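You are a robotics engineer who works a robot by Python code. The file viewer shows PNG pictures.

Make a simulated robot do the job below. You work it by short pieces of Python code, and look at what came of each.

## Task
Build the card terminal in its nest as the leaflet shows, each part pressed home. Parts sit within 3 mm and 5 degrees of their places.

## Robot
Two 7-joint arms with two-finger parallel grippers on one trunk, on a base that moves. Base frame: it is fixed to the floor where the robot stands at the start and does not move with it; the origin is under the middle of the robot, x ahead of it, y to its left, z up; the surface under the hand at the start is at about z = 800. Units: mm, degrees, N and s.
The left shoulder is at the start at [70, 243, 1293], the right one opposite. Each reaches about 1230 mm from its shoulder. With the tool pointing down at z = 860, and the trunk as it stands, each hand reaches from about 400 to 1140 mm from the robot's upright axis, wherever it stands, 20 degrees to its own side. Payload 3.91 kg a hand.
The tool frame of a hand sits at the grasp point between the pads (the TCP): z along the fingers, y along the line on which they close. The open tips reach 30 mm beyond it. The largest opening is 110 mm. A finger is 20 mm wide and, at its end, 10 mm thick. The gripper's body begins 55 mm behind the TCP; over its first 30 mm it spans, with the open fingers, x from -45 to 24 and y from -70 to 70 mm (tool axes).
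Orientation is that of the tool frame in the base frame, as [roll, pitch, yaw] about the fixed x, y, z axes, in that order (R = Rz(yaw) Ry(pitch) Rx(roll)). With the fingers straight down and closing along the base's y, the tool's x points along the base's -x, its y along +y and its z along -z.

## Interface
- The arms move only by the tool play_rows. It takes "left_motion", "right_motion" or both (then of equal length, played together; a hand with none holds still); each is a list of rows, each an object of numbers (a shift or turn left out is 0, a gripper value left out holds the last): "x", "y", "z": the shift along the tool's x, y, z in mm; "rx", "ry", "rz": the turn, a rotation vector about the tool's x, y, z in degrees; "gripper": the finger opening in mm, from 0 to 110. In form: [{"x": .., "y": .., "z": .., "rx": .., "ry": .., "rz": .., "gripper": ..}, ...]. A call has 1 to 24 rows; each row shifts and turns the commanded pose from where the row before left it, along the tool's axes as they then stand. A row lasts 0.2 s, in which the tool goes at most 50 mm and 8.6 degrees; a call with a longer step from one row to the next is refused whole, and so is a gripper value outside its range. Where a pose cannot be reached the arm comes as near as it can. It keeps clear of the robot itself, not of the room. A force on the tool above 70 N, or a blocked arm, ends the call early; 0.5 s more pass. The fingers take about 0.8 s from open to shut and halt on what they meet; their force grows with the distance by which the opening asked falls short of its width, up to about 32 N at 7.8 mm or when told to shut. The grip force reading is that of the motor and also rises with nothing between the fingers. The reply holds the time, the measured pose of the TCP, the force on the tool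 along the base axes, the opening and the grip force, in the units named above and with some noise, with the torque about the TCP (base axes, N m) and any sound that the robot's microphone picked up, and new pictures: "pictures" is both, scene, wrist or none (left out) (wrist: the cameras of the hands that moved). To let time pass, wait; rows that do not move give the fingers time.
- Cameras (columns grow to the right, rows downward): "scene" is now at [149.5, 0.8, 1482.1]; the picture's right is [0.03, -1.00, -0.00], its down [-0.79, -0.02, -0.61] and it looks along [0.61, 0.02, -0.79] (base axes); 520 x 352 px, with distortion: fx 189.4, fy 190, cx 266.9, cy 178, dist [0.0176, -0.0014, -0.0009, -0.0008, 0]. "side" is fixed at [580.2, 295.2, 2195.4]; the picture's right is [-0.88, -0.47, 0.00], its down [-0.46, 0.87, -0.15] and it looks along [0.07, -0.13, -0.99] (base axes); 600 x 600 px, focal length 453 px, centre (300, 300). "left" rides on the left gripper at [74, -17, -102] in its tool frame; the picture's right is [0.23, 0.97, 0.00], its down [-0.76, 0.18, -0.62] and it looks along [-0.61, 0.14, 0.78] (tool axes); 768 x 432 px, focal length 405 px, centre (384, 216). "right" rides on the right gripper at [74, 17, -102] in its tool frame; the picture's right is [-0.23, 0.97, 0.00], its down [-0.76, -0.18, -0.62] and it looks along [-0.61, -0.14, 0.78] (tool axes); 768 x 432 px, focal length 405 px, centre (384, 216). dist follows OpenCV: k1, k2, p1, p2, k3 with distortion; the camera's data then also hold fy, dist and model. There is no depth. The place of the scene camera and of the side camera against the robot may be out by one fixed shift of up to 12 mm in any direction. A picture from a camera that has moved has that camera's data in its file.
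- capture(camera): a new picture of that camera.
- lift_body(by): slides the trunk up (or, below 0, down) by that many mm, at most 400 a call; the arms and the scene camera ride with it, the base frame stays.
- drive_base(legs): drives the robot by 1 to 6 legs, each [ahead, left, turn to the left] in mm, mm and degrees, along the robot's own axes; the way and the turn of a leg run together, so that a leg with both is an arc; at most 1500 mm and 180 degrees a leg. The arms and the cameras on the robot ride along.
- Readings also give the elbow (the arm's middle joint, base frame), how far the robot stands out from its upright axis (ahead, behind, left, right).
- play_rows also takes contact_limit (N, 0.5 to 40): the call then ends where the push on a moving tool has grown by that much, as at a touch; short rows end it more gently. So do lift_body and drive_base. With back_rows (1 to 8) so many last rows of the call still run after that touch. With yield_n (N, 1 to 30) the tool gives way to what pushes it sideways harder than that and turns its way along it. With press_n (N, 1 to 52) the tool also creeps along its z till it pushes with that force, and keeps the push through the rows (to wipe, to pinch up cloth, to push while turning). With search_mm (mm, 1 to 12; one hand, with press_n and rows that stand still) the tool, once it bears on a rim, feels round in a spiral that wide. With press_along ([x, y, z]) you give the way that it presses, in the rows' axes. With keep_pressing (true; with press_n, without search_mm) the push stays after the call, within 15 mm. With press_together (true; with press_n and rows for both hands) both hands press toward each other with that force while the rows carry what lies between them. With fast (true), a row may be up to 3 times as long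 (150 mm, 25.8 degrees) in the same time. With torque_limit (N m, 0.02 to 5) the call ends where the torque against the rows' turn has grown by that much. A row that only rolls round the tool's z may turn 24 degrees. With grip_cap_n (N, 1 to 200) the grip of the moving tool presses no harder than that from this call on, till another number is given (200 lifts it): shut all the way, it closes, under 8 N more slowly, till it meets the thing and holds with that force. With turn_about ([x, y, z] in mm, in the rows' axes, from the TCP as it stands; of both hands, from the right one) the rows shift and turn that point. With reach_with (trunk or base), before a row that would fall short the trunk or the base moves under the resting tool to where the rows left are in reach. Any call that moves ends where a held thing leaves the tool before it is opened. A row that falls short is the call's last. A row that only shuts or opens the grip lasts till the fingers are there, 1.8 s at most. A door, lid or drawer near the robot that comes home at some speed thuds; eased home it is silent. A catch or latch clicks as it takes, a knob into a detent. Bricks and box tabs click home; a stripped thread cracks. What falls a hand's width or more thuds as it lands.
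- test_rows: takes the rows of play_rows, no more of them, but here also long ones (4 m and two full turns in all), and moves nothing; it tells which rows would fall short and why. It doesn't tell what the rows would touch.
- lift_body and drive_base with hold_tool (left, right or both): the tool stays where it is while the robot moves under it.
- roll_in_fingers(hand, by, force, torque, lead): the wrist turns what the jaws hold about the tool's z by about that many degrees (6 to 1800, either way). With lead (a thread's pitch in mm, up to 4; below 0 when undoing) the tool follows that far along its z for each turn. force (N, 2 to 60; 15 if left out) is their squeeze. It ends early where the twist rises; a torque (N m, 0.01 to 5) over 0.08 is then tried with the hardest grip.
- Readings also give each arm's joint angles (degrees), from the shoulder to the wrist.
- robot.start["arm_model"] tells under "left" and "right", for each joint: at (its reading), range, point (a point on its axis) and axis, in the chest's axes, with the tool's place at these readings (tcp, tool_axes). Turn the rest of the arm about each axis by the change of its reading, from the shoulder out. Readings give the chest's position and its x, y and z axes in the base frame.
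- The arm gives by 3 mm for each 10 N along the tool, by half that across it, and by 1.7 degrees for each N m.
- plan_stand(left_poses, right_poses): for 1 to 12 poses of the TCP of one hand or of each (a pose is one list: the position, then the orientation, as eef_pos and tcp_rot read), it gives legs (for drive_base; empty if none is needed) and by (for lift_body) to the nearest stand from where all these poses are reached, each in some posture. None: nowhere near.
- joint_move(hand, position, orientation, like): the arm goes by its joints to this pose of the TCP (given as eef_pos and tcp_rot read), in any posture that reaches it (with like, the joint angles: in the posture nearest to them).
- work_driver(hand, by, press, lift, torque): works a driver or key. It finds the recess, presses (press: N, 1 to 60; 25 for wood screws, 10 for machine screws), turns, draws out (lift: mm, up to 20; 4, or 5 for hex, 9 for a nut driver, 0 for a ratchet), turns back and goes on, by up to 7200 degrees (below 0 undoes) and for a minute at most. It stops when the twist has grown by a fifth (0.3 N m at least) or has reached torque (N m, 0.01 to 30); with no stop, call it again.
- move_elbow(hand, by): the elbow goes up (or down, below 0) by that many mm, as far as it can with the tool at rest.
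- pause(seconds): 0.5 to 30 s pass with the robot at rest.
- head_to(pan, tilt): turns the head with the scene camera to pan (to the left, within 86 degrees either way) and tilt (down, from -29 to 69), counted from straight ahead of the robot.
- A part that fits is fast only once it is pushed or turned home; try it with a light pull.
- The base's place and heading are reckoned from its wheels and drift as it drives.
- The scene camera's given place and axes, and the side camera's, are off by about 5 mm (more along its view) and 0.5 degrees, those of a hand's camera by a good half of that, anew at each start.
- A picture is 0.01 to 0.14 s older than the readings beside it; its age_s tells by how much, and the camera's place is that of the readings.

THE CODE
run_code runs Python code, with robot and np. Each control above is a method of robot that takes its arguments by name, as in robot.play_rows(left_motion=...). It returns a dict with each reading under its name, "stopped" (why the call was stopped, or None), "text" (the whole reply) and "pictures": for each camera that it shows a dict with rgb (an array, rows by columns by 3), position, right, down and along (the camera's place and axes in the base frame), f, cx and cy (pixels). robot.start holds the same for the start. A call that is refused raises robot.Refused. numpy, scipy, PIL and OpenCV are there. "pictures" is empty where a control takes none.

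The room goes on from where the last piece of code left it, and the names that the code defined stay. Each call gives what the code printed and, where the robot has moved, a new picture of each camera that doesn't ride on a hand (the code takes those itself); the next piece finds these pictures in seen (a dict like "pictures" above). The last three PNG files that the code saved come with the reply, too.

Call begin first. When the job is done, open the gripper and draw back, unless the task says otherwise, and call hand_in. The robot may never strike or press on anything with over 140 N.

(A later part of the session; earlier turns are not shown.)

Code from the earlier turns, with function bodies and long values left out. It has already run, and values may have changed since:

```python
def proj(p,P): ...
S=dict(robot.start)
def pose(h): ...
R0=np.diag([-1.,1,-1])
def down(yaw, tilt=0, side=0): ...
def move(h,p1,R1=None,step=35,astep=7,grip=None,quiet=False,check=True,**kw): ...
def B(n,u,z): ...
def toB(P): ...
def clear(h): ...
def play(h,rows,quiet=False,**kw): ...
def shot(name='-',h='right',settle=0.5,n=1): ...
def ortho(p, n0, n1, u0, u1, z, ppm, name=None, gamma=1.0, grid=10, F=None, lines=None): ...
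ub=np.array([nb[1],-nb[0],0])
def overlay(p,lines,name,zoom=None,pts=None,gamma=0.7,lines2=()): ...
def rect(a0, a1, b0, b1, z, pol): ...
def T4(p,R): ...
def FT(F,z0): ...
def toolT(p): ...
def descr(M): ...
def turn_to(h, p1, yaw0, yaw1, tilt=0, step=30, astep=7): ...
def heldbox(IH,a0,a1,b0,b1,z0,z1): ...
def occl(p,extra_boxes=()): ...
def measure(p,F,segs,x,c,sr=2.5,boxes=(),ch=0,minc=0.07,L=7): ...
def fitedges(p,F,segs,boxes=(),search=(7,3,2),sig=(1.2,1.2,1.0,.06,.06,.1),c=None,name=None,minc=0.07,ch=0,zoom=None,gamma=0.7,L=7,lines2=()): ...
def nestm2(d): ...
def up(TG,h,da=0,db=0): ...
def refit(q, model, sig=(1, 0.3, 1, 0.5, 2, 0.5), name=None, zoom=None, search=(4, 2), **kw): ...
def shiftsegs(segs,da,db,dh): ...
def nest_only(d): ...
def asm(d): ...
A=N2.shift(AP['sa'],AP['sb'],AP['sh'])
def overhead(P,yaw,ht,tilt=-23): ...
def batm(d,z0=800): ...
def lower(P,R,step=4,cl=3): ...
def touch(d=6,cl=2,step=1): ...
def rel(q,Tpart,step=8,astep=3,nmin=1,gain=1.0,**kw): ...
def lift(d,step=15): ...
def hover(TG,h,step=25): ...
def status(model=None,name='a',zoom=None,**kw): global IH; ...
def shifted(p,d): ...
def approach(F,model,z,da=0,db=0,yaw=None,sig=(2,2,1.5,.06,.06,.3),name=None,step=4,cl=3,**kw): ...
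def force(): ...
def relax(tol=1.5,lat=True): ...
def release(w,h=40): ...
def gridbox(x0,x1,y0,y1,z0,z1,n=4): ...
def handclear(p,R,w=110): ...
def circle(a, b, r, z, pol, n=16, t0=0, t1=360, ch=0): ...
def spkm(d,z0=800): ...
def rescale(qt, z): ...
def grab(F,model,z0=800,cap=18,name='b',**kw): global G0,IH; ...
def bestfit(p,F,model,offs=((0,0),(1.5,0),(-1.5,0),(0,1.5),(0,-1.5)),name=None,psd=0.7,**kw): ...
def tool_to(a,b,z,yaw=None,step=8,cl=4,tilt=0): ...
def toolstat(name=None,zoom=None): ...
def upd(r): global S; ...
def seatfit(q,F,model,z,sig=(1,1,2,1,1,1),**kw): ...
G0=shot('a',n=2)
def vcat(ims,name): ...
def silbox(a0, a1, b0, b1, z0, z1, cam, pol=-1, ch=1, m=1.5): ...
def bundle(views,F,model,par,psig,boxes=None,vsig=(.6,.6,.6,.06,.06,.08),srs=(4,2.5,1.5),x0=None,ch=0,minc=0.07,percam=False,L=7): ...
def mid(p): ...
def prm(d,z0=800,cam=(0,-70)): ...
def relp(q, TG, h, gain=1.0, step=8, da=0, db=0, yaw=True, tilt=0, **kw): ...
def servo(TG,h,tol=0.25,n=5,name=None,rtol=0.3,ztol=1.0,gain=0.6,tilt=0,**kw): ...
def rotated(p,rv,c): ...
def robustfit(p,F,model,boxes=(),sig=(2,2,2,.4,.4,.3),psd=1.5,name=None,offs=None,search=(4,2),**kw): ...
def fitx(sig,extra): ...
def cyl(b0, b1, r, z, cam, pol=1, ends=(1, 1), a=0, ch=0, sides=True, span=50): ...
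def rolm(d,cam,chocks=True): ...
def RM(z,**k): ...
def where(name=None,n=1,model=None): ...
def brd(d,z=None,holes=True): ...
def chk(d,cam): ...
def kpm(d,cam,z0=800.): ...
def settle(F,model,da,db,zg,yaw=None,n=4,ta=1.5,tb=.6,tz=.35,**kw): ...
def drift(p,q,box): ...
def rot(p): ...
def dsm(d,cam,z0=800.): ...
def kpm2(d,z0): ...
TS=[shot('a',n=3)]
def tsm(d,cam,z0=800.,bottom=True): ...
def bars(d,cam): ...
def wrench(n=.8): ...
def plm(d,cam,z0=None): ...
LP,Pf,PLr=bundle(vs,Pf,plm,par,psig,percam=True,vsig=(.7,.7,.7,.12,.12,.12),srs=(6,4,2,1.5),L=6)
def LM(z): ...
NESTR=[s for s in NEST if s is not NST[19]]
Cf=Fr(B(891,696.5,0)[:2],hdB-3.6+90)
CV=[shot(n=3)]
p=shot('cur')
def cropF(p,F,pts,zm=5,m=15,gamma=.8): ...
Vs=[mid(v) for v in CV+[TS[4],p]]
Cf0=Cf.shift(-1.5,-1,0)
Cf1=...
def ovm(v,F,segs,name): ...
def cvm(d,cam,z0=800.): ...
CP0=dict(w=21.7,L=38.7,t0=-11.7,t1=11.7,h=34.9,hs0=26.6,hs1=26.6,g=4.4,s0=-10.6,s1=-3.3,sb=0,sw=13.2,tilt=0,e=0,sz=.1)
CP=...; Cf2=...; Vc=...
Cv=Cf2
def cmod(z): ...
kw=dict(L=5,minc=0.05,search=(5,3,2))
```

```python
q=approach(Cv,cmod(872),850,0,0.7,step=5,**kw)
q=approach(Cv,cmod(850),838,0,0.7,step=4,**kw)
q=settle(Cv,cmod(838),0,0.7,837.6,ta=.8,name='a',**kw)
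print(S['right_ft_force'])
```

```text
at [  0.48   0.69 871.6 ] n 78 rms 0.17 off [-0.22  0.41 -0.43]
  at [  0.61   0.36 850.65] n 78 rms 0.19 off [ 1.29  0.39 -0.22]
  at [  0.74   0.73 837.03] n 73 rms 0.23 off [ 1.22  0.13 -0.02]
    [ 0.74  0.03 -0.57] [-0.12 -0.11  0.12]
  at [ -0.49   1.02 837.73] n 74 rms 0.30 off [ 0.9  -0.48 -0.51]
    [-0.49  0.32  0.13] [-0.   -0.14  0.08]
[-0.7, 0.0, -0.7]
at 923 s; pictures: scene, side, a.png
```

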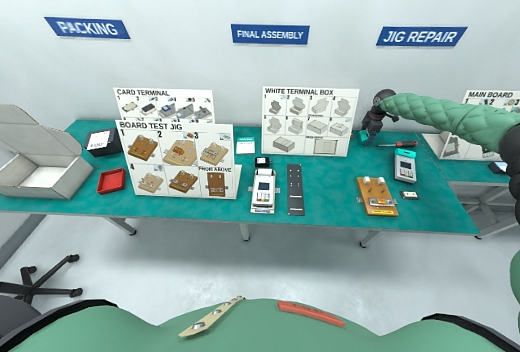

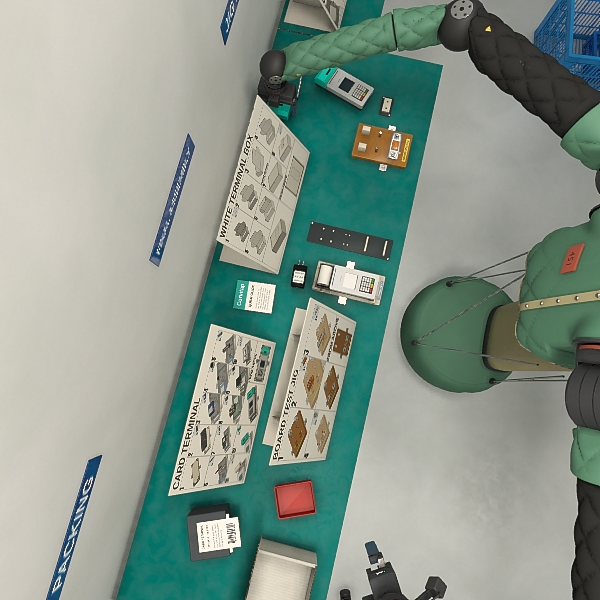

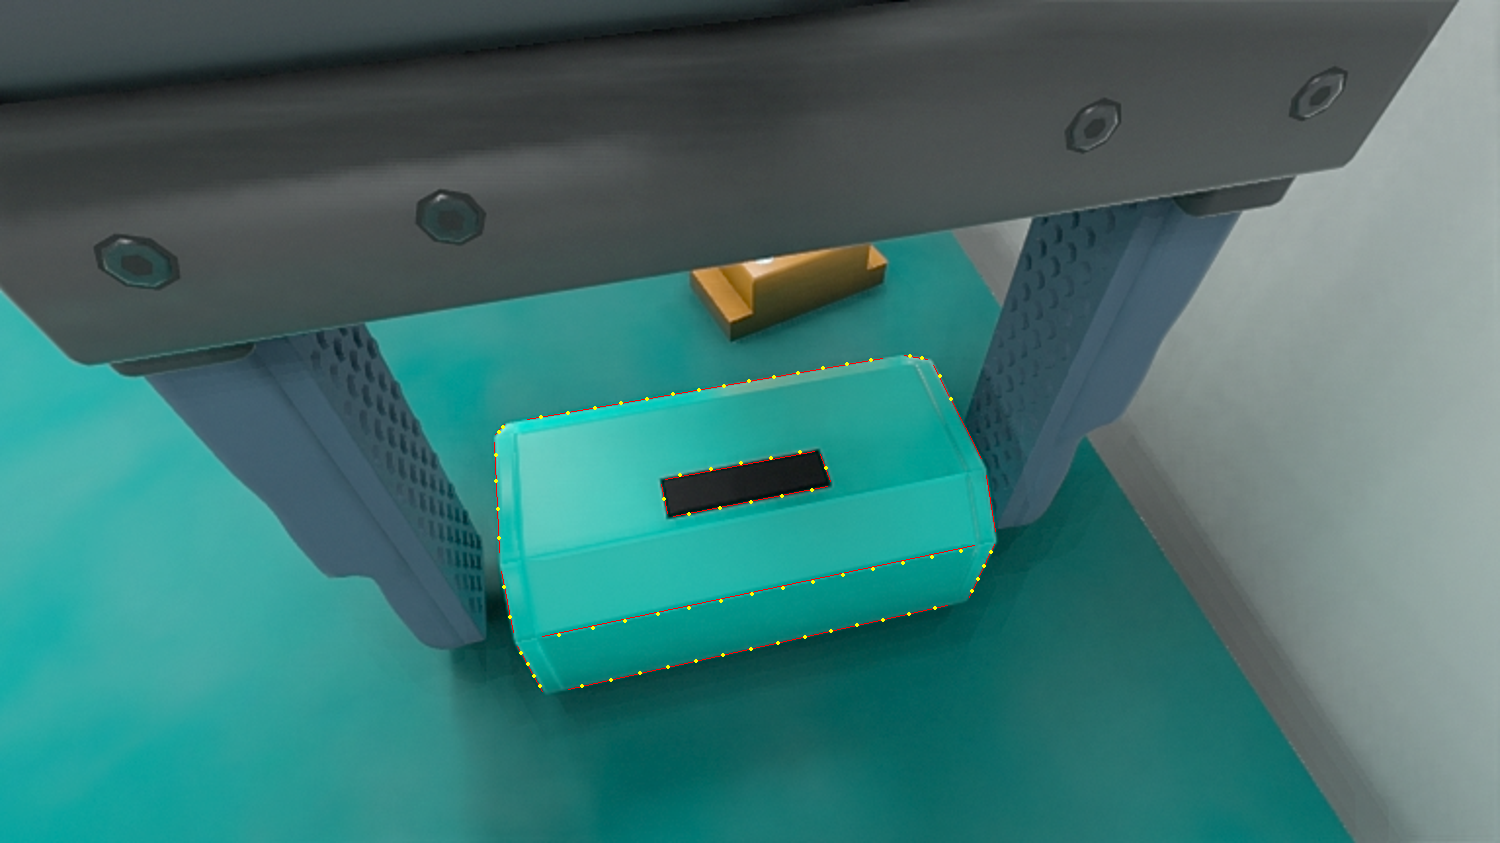

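```python
CVnear=q
grab(Cv,cmod(838),800,26,name='a',sig=(2,2,1.5,.15,.15,.2),**kw)
print(S['right_grip_width'],S['right_grip_force'] if 'right_grip_force' in S else None,S['right_ft_force'])
CM0=cvm(CP,np.array([-74,-17,140.]),0.)
lift(8,4)
q=shot(n=2); IH1=refit(q,CM0,L=5,minc=.05,sig=(1,.5,1,.5,2,.5),name='b',zoom=(200,20,570,290))
print(descr(IH1@T4([0,0,0],R0)),S['right_grip_width'],force())
```

```text
right t 923.7 pos [1044.5, -431.1, 838.4] rot [-180.0, 0.0, -77.6] F [-0.5, -0.9, 0.8] M [0.01, 0.01, 0.01] w 75.2 gf 24.8 stop None
n 65 rms 0.22 x [-0.98 -1.61  0.27  0.18 -0.03  0.19] sd [0.34 0.22 0.2  0.1  0.12 0.1 ]
in hand xyz [-0.16  0.87 38.22] rotvec [0.17 0.05 0.13]
75.2 24.5 [-1.5, -0.1, 1.3]
  refit n 65 rms 0.16 x [ 0.16 -0.05 -0.09 -0.06 -0.52 -0.02] sd [0.09 0.09 0.12 0.2  0.13 0.13]
xyz [-0.32  0.82 38.31] rotvec [ 0.23 -0.47  0.14] 75.2 [ 0.7 -0.1  0.2]
at 926 s; pictures: scene, side, a.png, b.png
```

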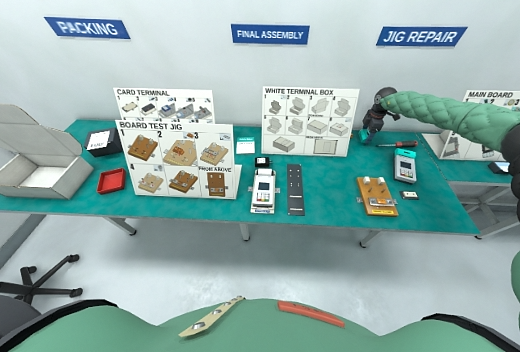

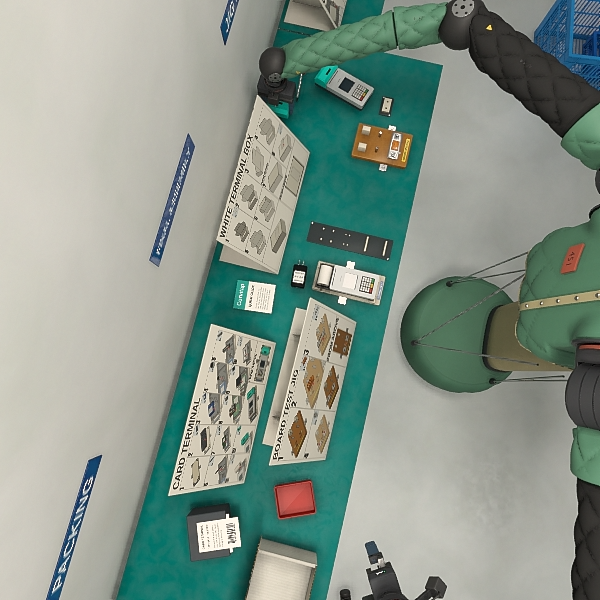

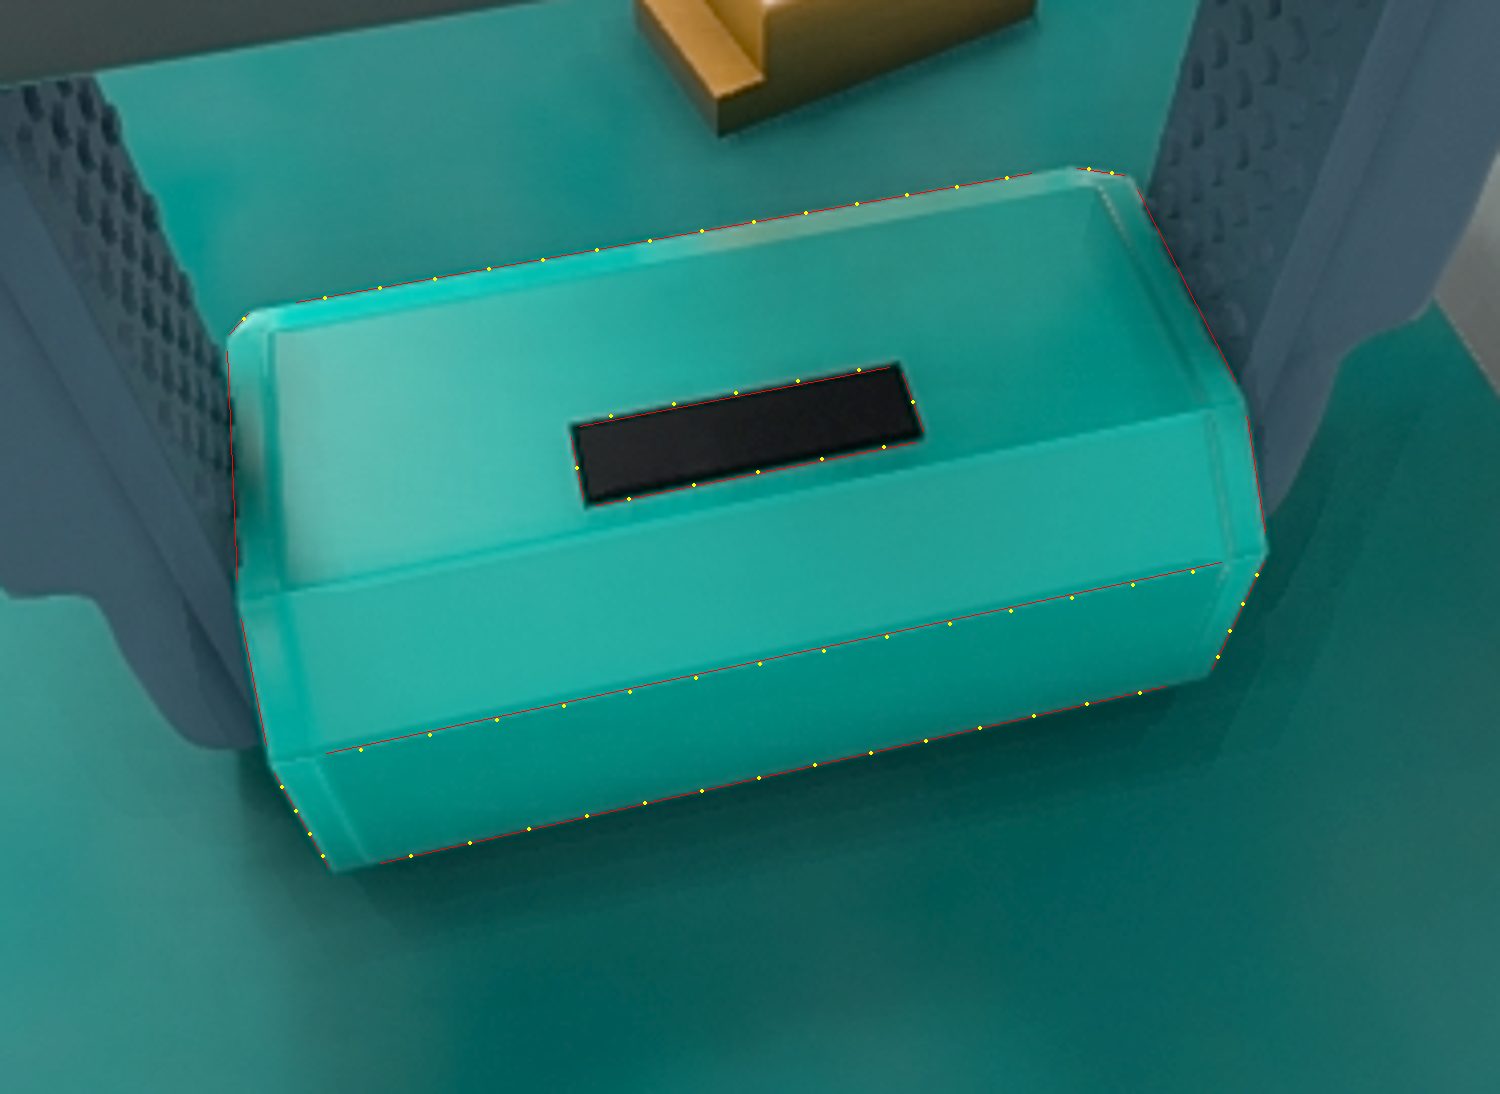

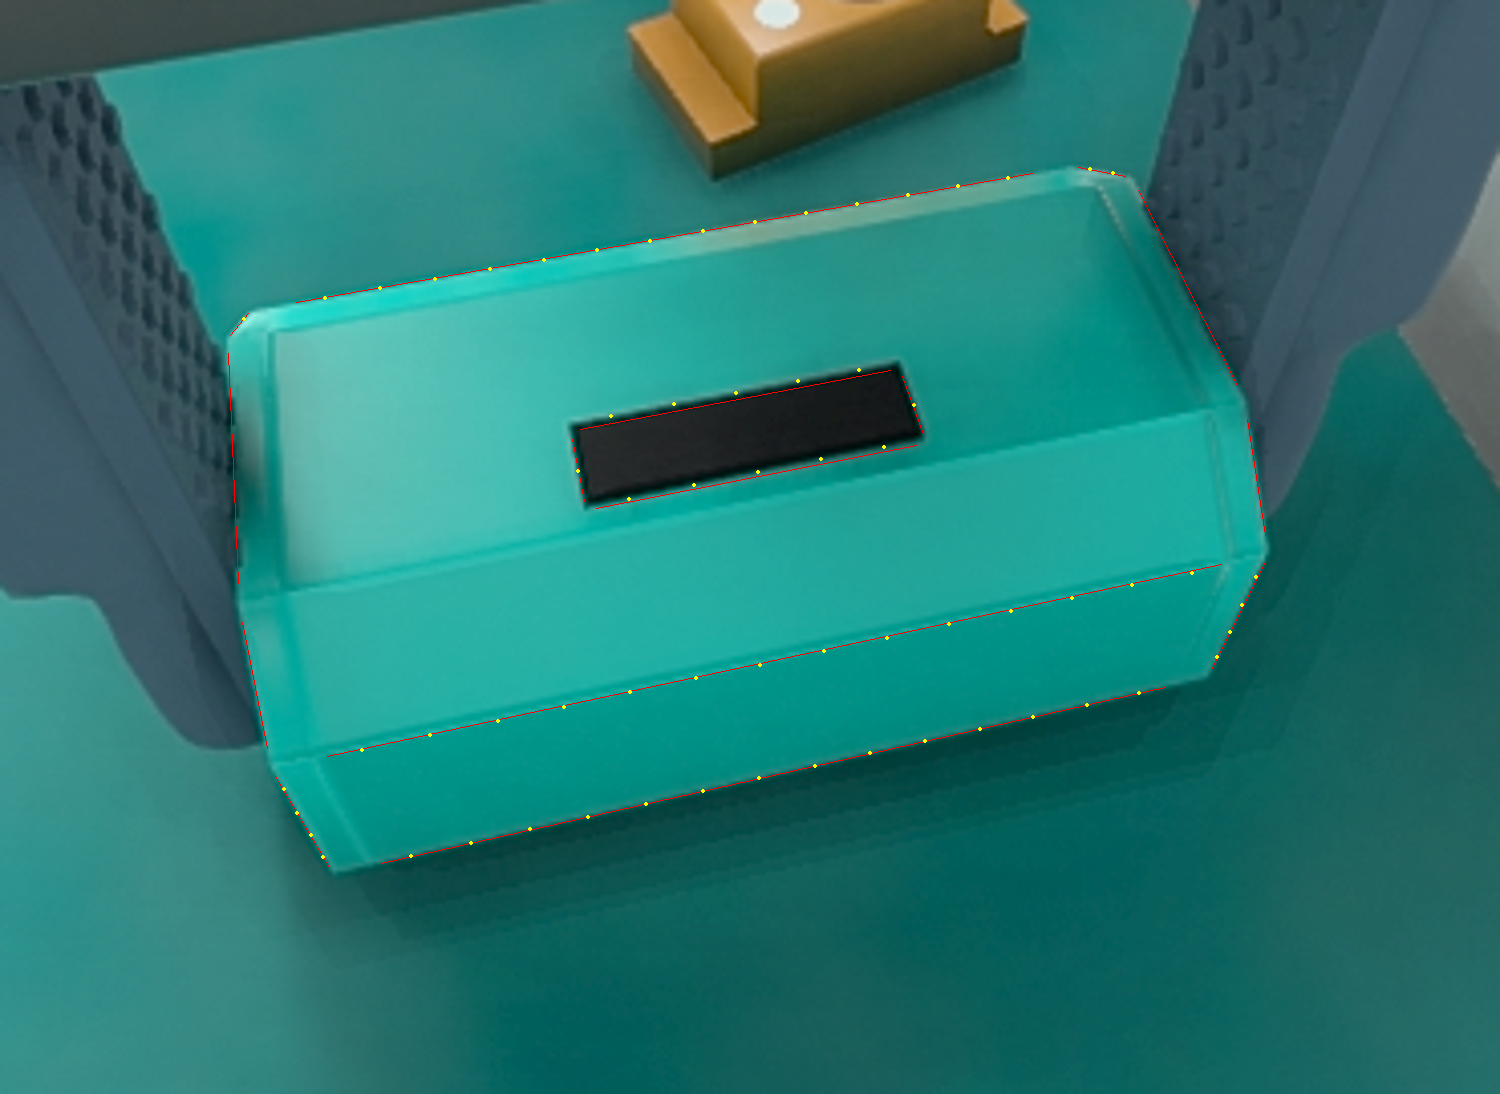

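```python
Vs2=Vs+[mid(CVnear) if False else CVnear,G0]
CP2,Cf3,Vc=bundle(Vs2,Cv,cvm,dict(CP,tilt=0,e=0),dict(L=.3,g=1,_h=2,hs0=3,hs1=3,h=2,sb=.3,tilt=.4,e=.2,sz=.5),percam=True,vsig=(.8,.8,.8,.1,.1,.12),srs=(2.5,1.5),L=5,minc=0.05)
IH2=np.linalg.inv(toolT(Vc[-1]))@FT(Cf3,800); print(descr(IH2@T4([0,0,0],R0)))
p0,R_=pose('right')
move('right',p0+np.array([0,0,40])-ub*0+ (B(0,0,0)-B(5,0,0)),step=15)
print(toB(pose('right')[0]))
for P in (B(830,720,960),B(740,740,975)): print(handclear(P,R_,76))
move('right',B(850,715,950),step=20)
move('right',B(740,740,975),step=25); clear('right'); print(S['right_joint angles'])
```

```text
{'w': '22.14±0.09', 'L': '38.52±0.13', 't0': '-13.22±0.55', 't1': '11.49±0.31', 'h': '35.46±0.53', 'hs0': '27.16±0.57', 'hs1': '25.28±0.56', 'g': '5.30±0.60', 's0': '-11.16±0.14', 's1': '-3.88±0.13', 'sb': '-0.06±0.08', 'sw': '13.11±0.08', 'tilt': '0.08±0.23', 'e': '-0.09±0.08', 'sz': '0.63±0.24', '_a': '0.10±0.40', '_b': '-0.05±0.35', '_h': '-0.00±0.07'}
 view 0 68 rms 0.13 [ 0.21 -0.01 -0.83 -0.05 -0.02  0.04]
 view 1 75 rms 0.21 [-0.66  0.26  0.49  0.01 -0.01  0.09]
 view 2 73 rms 0.13 [ 0.22 -0.26  0.3   0.   -0.03 -0.  ]
 view 3 71 rms 0.20 [ 0.03  0.4  -0.08  0.03 -0.05 -0.07]
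 view 4 71 rms 0.13 [ 0.21 -0.22  0.29 -0.   -0.03  0.01]
 view 5 74 rms 0.20 [-0.02 -0.16 -0.09  0.07 -0.01 -0.02]
 view 6 65 rms 0.10 [ 0.    0.02  0.05 -0.01 -0.01 -0.  ]
xyz [-0.25  0.88 38.18] rotvec [0.18 0.06 0.13]
right t 927.1 pos [1038.3, -434.4, 888.7] rot [179.9, -0.1, -77.6] F [-0.5, -0.1, 0.2] M [0.01, 0.01, -0.02] w 75.2 gf 25.0 stop None
[882.5  698.54 888.7 ]
{'btj': 604, 'wtb': 85}
{'btj': 613, 'wtb': 129}
right t 928.5 pos [1013.5, -457.2, 947.5] rot [179.9, -0.1, -77.6] F [-0.1, 0.2, -1.3] M [0.01, -0.01, 0.02] w 75.2 gf 24.9 stop None
right t 929.9 pos [912.0, -515.4, 974.8] rot [-180.0, 0.0, -77.6] F [0.6, -0.3, -0.3] M [-0.01, -0.02, 0.03] w 75.2 gf 24.8 stop None
tcp [739.03 742.44 974.8 ] wrist [ 739.03  742.44 1164.8 ] elbow [ 271.84  918.57 1266.2 ] forearm axis dist {'lid': 1370, 'ear': 1300, 'ctl': 798, 'btj': 686, 'wtb': 248}
[84.7, 64.7, -96.0, 90.3, -92.4, 78.9, 118.4]
at 930 s; pictures: scene, side
```

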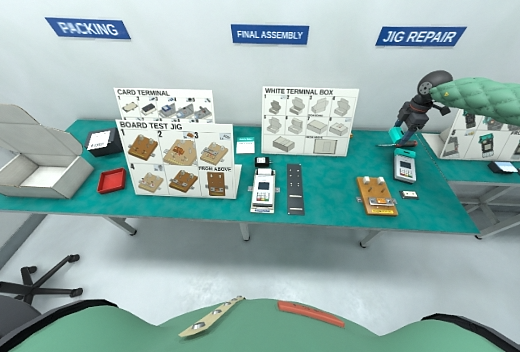

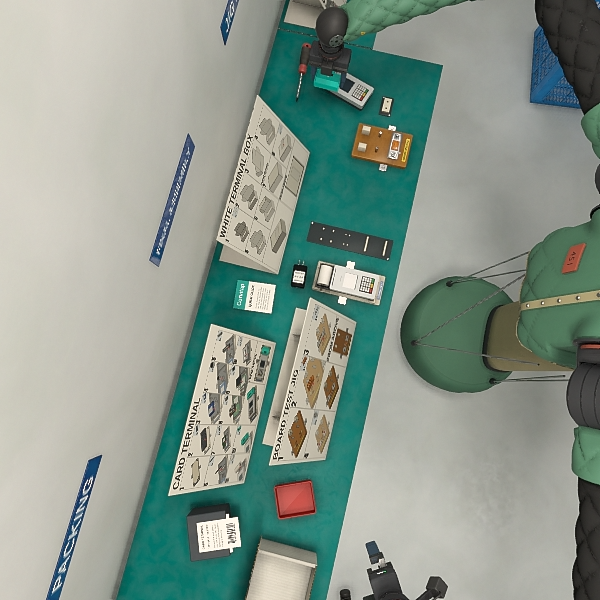

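```python
IH=IH2; CP=CP2; CM0=cvm(CP,np.array([-74,-17,140.]),0.)
print(robot.start['arm_model']['right'].keys() if hasattr(robot.start['arm_model']['right'],'keys') else '')
P0=pose('right')[0]; P1=B(680,700,975)
print([handclear(P0+(P1-P0)*t,down(-258+272*t),76)['wtb'] for t in np.linspace(0,1,10)])
turn_to('right',P1,Cv.hd-360,A.hd,astep=7)
q=shot(n=2); IH1=refit(q,CM0,L=5,minc=.05,sig=(1,.5,1,.5,2,.5),name='b',zoom=(200,20,570,290)); print(descr(IH1@T4([0,0,0],R0)),S['right_grip_width'])
```

```text
dict_keys(['at', 'range', 'point', 'axis', 'slides', 'tcp', 'tool_axes'])
[132, 128, 130, 134, 139, 133, 144, 132, 134, 148]
turn_to [679.19 698.04 973.1 ] [85.4, 68.5, -98.3, 101.6, -94.6, 78.0, -145.5]
  refit n 61 rms 0.09 x [-0.17 -0.1   0.16 -0.12  0.21 -0.05] sd [0.1  0.11 0.14 0.21 0.11 0.14]
xyz [-0.08  0.78 38.02] rotvec [0.3  0.28 0.18] 75.2
at 939 s; pictures: scene, side, b.png
```

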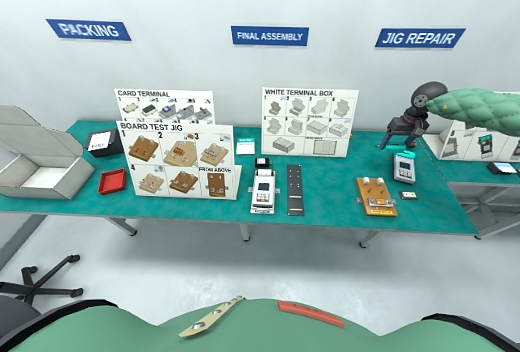

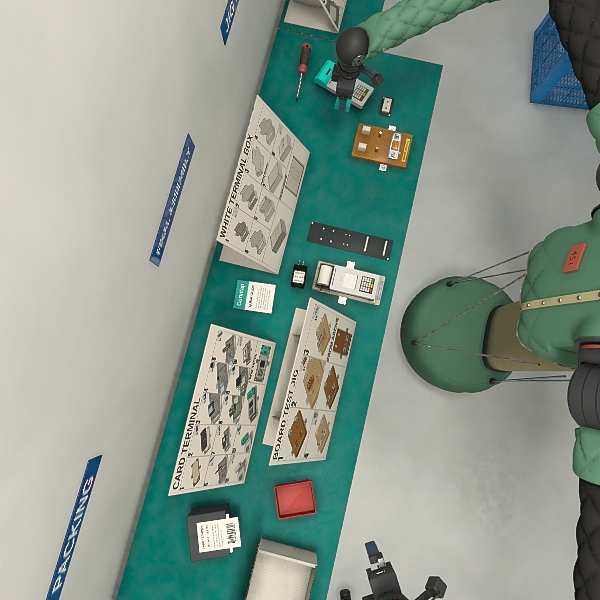

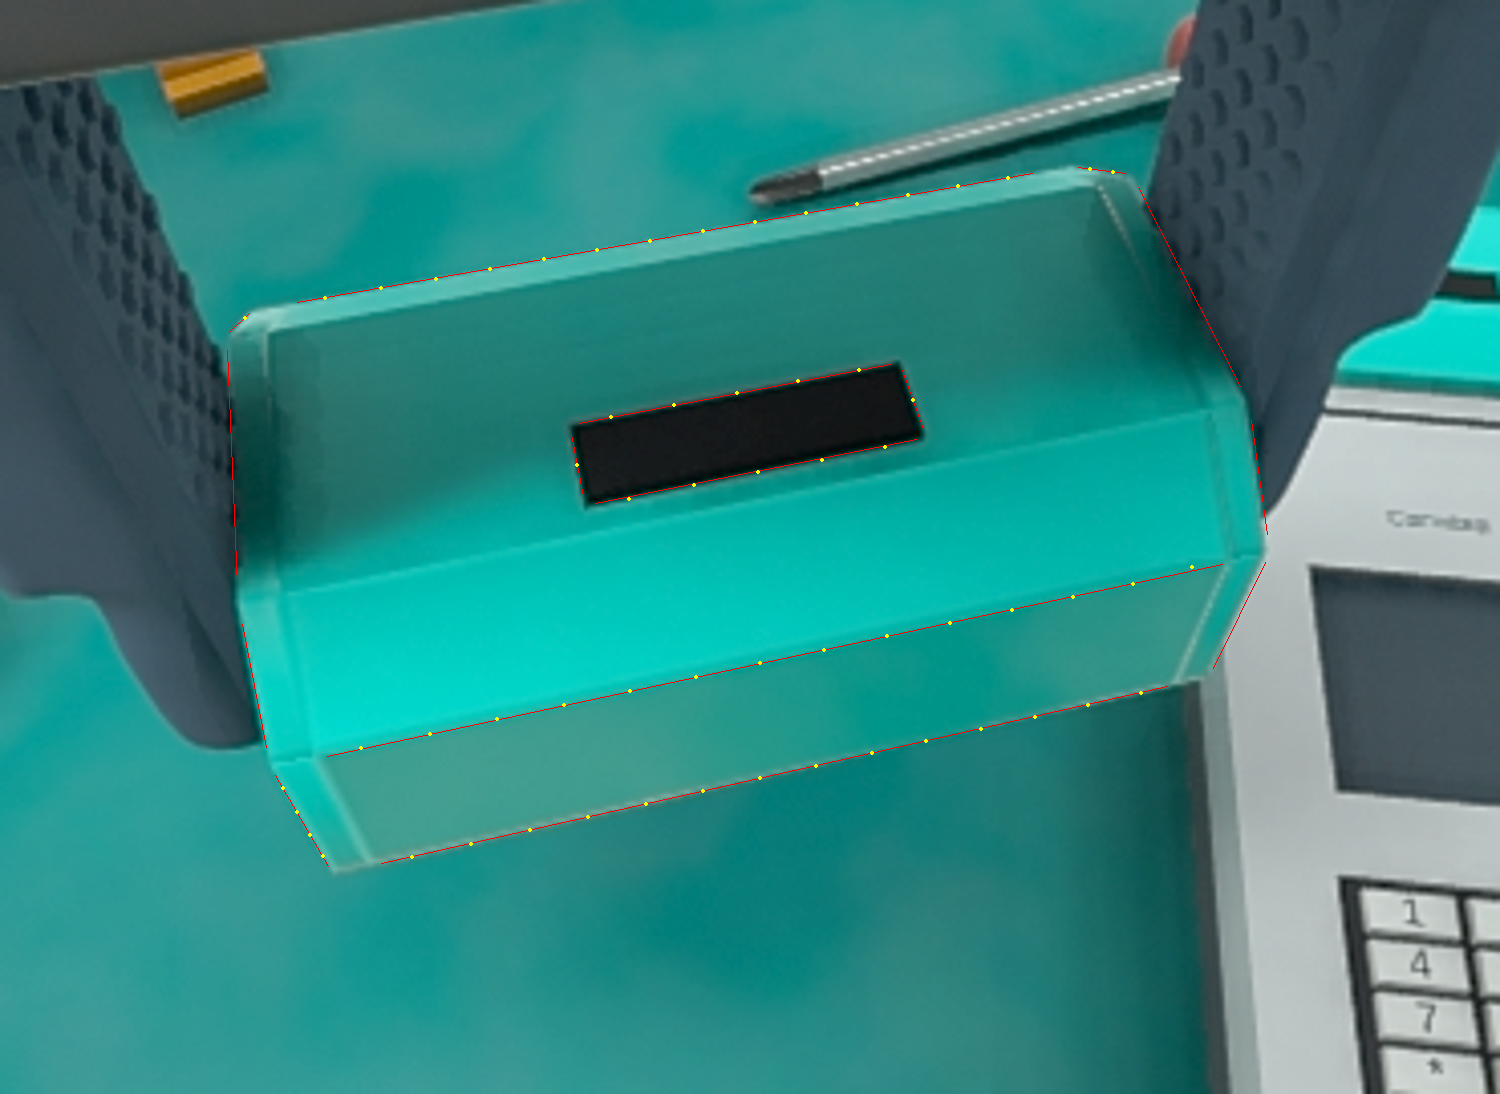

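```python
Rd=down(A.hd)
pts=[B(650,600,975),A(40,120,965),A(50,0,950)]
pp=pose('right')[0]
for P in pts:
    print([handclear(pp+(P-pp)*t,Rd,76) for t in (0.25,.5,.75,1)]); pp=P
print(handclear(A(71.4,0,856),Rd,92))
for P in pts: move('right',P,Rd,step=28,quiet=True)
clear('right'); print(S['right_joint angles'])
HB=[heldbox(IH,-23,23,-40,40,0,36)]
p=shot('a',n=2)
```

```text
[{'btj': 526, 'wtb': 145}, {'btj': 502, 'wtb': 148}, {'btj': 477, 'wtb': 155}, {'btj': 453, 'wtb': 162}]
[{'btj': 378, 'wtb': 175}, {'btj': 302, 'wtb': 188}, {'btj': 227, 'wtb': 200}, {'btj': 152, 'wtb': 213}]
[{'btj': 122, 'wtb': 209}, {'btj': 92, 'wtb': 205}, {'btj': 62, 'wtb': 201}, {'btj': 32, 'wtb': 197}]
{'btj': 37, 'wtb': 140}
tcp [609.46 179.16 949.4 ] wrist [ 611.13  178.88 1139.39] elbow [ 508.43  667.73 1219.2 ] forearm axis dist {'lid': 806, 'ear': 739, 'ctl': 348, 'btj': 138, 'wtb': 293}
[82.1, 28.0, -97.6, 110.4, -100.8, 81.7, -95.5]
at 945 s; pictures: scene, side, a.png
```

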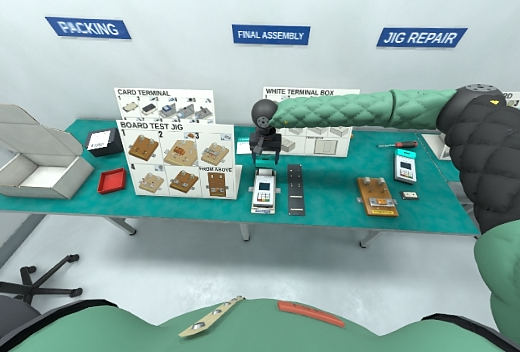

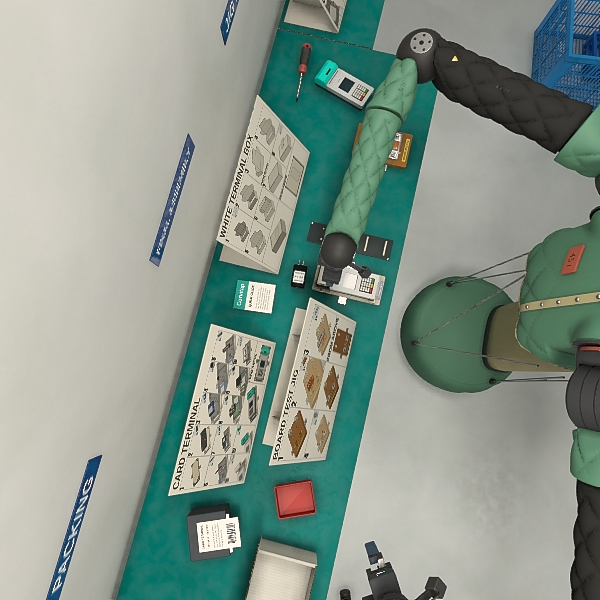

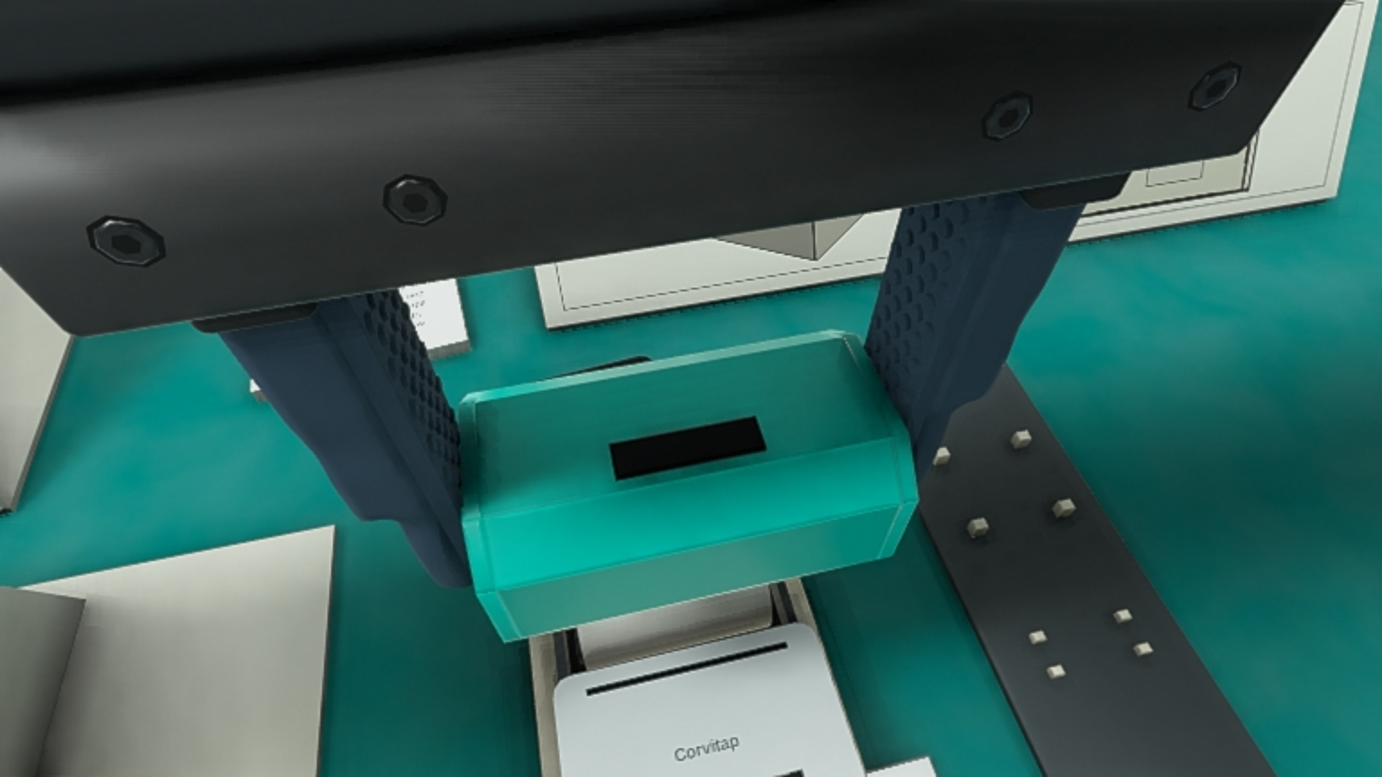

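```python
move('right',A(92,0,945),Rd,step=15,quiet=True)
p=shot('a',n=2)
q=where('b',n=2,model=NESTR); print(A.inv(q['tp']),q['off'],q['fit']['n'],q['fit']['rms'])
for i,s in enumerate(NESTR): print(i,np.round(s[0],1),np.round(s[1],1),s[2:])
print(LP)
```

```text
[ 92.79  -1.88 947.59] [1.28 0.5  0.65] 38 0.10300059512839503
0 [-71.2  48.5 805.7] [-13.2  48.5 805.7] (1,)
1 [ 14.8  48.4 805.7] [ 72.8  48.4 805.7] (1,)
2 [ 72.7 -48.5 805.7] [ 14.7 -48.5 805.7] (1,)
3 [-13.3 -48.5 805.7] [-71.3 -48.4 805.7] (1,)
4 [ 12.5  68.8 803.2] [ 12.5  51.8 803.2] (1,)
5 [ 12.4 -52.2 803.2] [ 12.4 -69.2 803.2] (1,)
6 [-10.9  51.8 801.7] [-10.9  68.8 801.7] (1,)
7 [-11.  -69.2 801.7] [-10.9 -52.2 801.7] (1,)
8 [ -8.2  69.6 803.2] [  9.8  69.6 803.2] (1,)
9 [  9.7 -70.1 803.2] [ -8.3 -70.1 803.2] (1,)
10 [-21.2 103.1 800. ] [ 80.8 103.  800. ] (1, 1)
11 [ 80.8 103.  800. ] [150.8 102.9 800. ] (1, 1)
12 [-109.2  103.2  800. ] [-21.2 103.1 800. ] (1, 1)
13 [ -39.  -116.3  802.7] [ 131.  -116.6  802.7] (1, 0)
14 [ 137.7 -120.5  802.7] [ 137.7 -190.5  802.7] (1, 0)
15 [ 52.   38.6 822.6] [ 85.   38.6 822.6] (0,)
16 [ 85.  -38.6 822.6] [ 52.  -38.6 822.6] (0,)
17 [-30.1 160.4 812. ] [-30.1 115.3 812. ] (1,)
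18 [-35.1 115.3 812. ] [-35.1 160.4 812. ] (1,)
19 [-91.2 160.4 812. ] [-91.2 115.3 812. ] (1,)
20 [-96.2 115.3 812. ] [-96.2 160.4 812. ] (1,)
21 [-85.5  38.8 840.1] [ 41.1  38.6 840.1] (1,)
22 [ 49.1  30.5 840.1] [ 49.  -31.  840.1] (1,)
23 [ 40.9 -39.  840.1] [-85.7 -38.8 840.1] (1,)
24 [ 44.1  29.4 840.1] [ 44.  -29.8 840.1] (-1,)
25 [ 42.3 -29.8 840.1] [ 42.4  29.4 840.1] (-1,)
{'z': 821.262504316952, 'r': 18.296327598586515, 'L': 29.02300192900901}
at 947 s; pictures: scene, side, a.png, b.png
```

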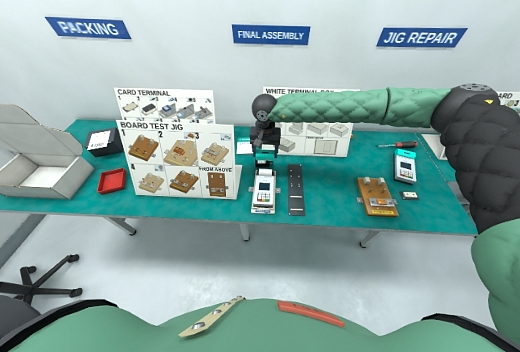

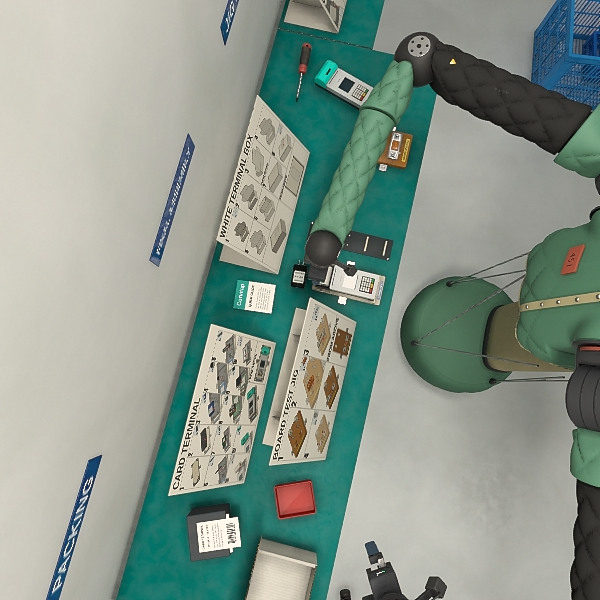

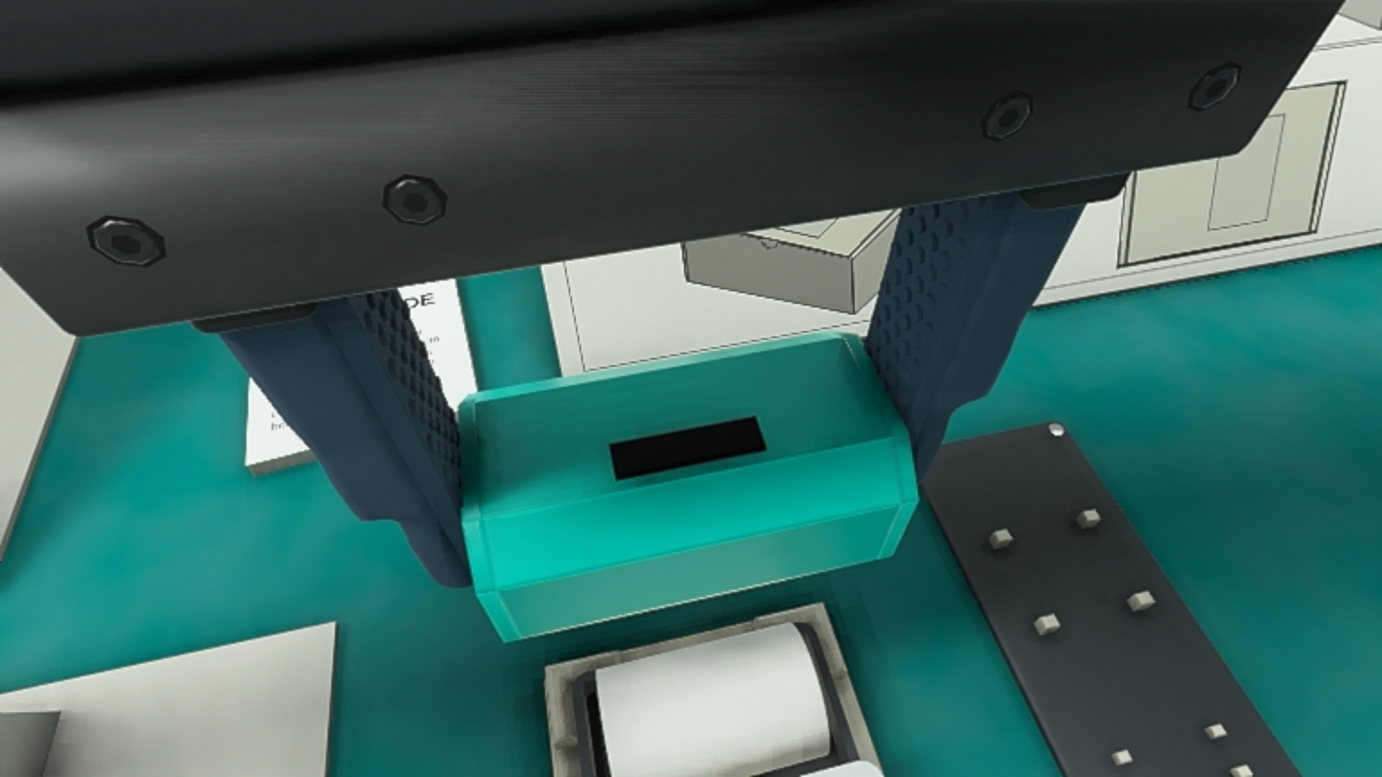

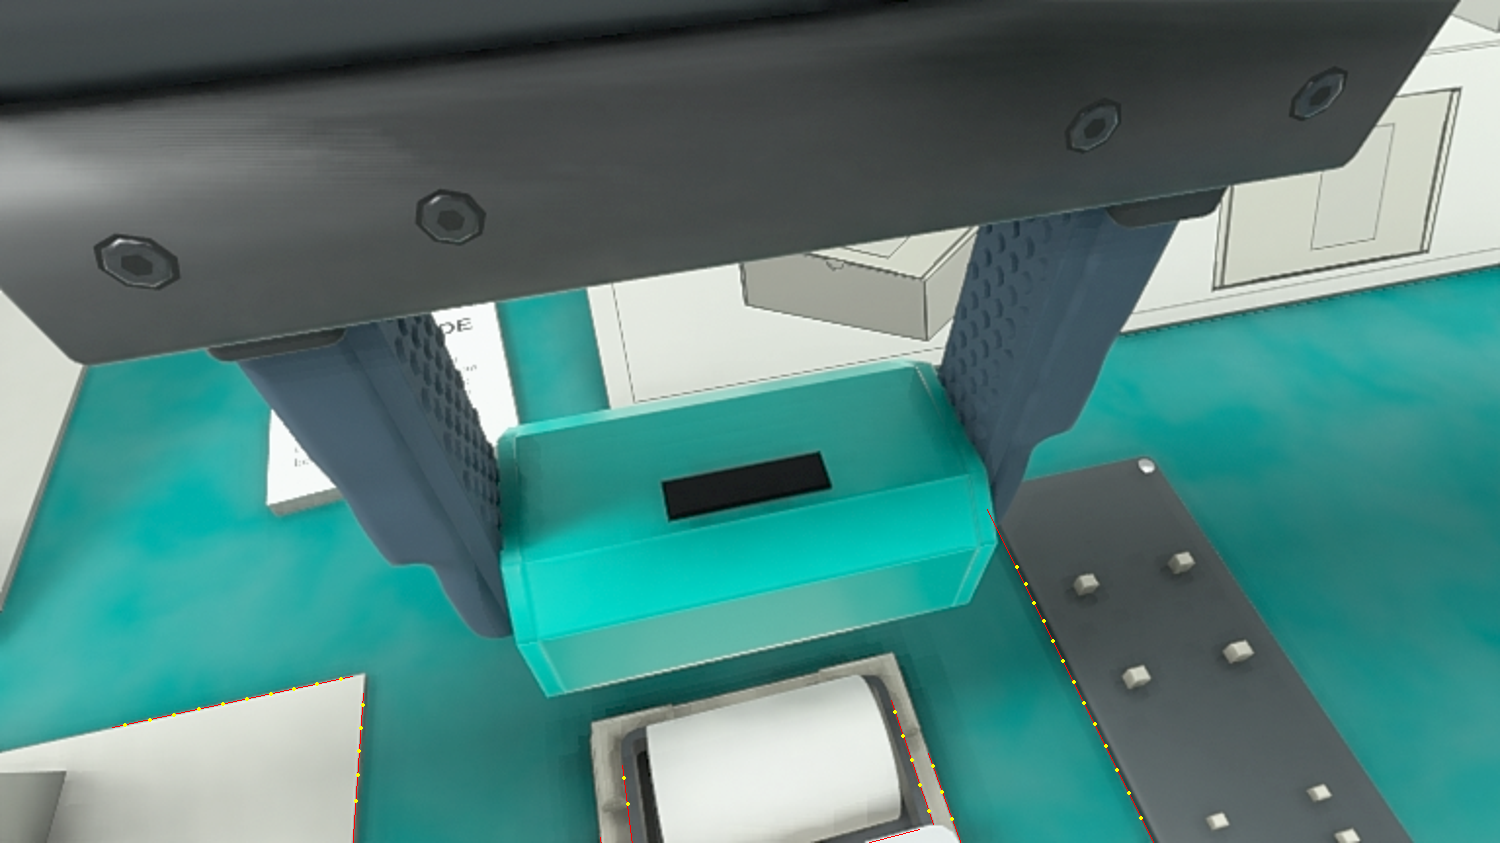

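```python
Fp=A.shift(70.9,0)
m=plm(LP,Fp.inv(q['position']),829.8)
r=seatfit(q,Fp,m,829.8,sig=(3,2,.2,.1,.1,2),name='a',zoom=(270,0,520,120),L=5)
ortho(q,40,110,-55,55,829.8,10,'b',F=A,gamma=.7,grid=10)
```

```text
  seat [ 1.57 -0.55  0.09] rot [-0.01 -0.    0.46] n 29 rms 0.13 sd [0.09 0.07 0.18 0.1  0.1  0.23]
at 947 s; pictures: a.png, b.png
```

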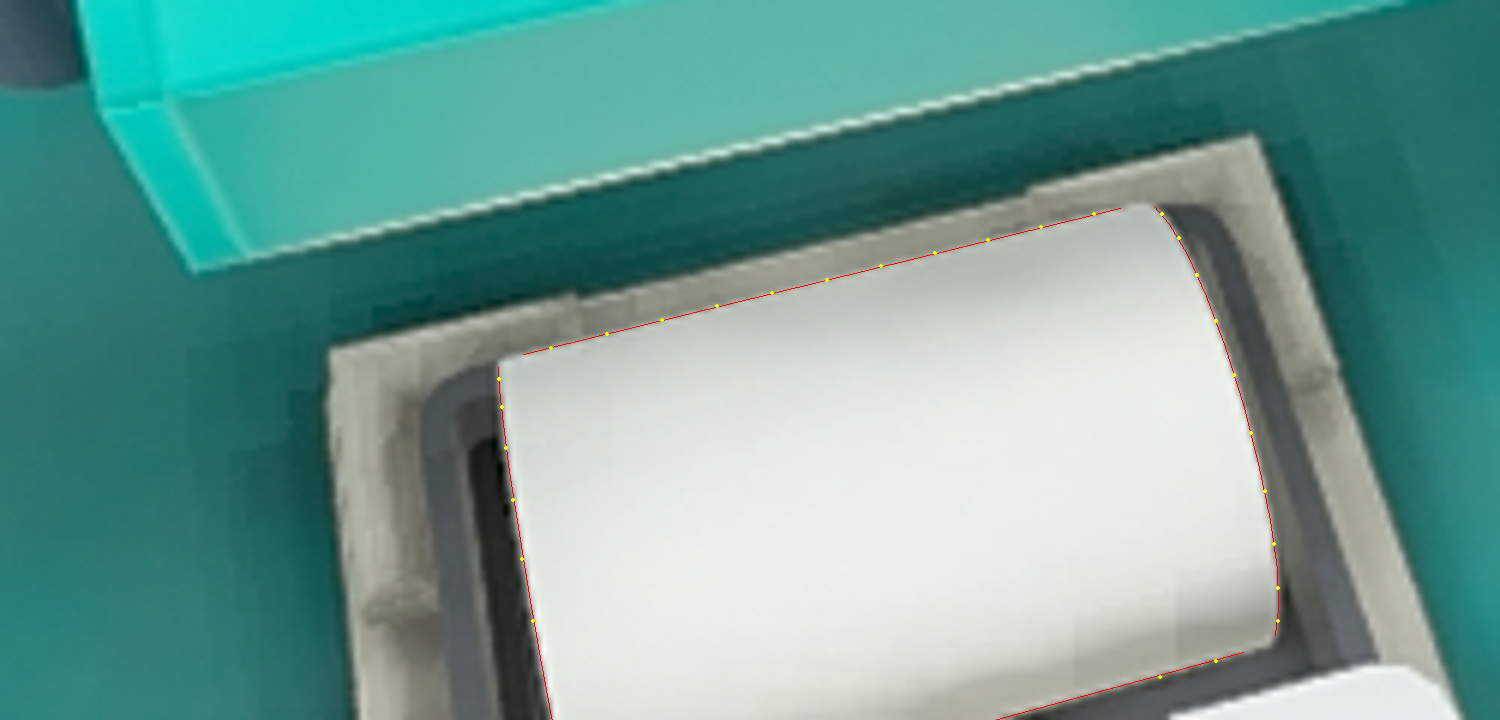

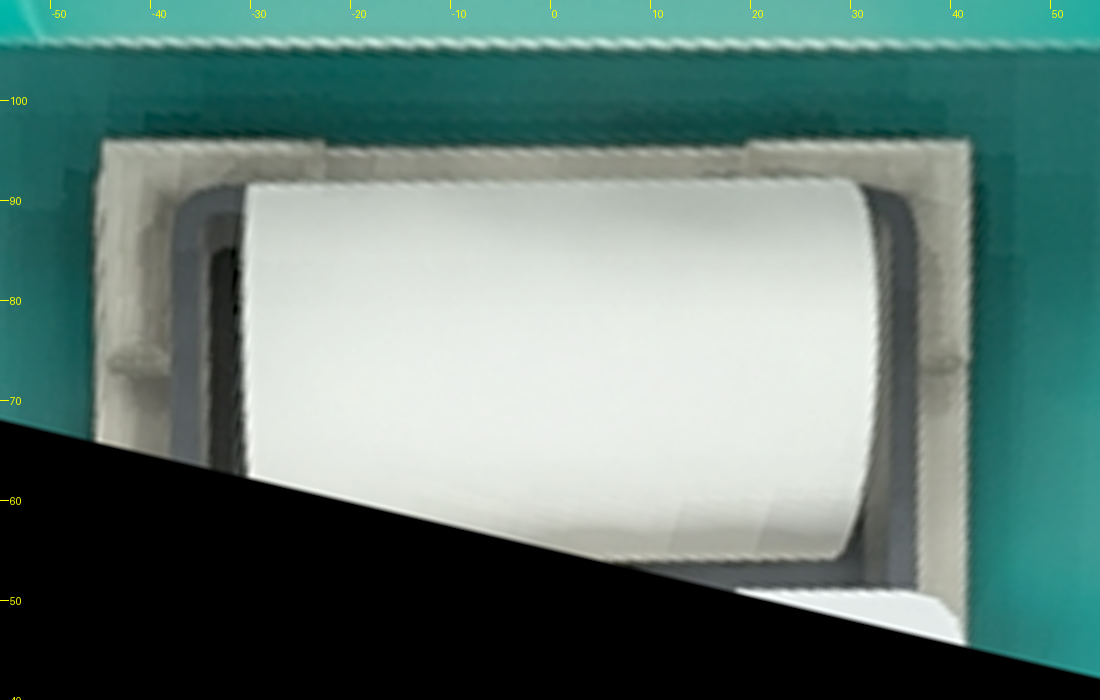

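```python
NEST=NESTR
TG=FT(A.shift(71.25,0),822.7-CP['g'])
TG2=FT(A.shift(72.0,0),822.7-CP['g'])
hover(TG2,60,step=20); hover(TG2,38,step=10)
q=servo(TG2,36,tol=.4,n=3,tilt=.5,contact_limit=3,name='a')
IH1=refit(q,[s for s in CM0],L=5,minc=.05,sig=(.5,.3,.5,.3,.5,.3)); print(descr(IH1@T4([0,0,0],R0)))
```

```text
servo [ 1.1   0.15 38.28] [ 0.07 -0.52 -0.19] n 67 rms 0.21 F [-0.1, -0.9, 0.1]
  servo [ 0.28 -0.26 35.74] [ 0.   -0.01  0.33] n 67 rms 0.20 F [1.0, -0.3, 0.5]
  servo [ 0.23 -0.09 36.23] [ 0.22  0.18 -0.02] n 67 rms 0.21 F [-0.3, 0.7, -0.6]
  refit n 64 rms 0.24 x [-0.16  0.02  0.28  0.08 -0.03  0.02] sd [0.09 0.09 0.13 0.17 0.11 0.11]
xyz [-0.09  0.9  37.9 ] rotvec [0.1  0.03 0.11]
at 952 s; pictures: scene, side, a.png
```

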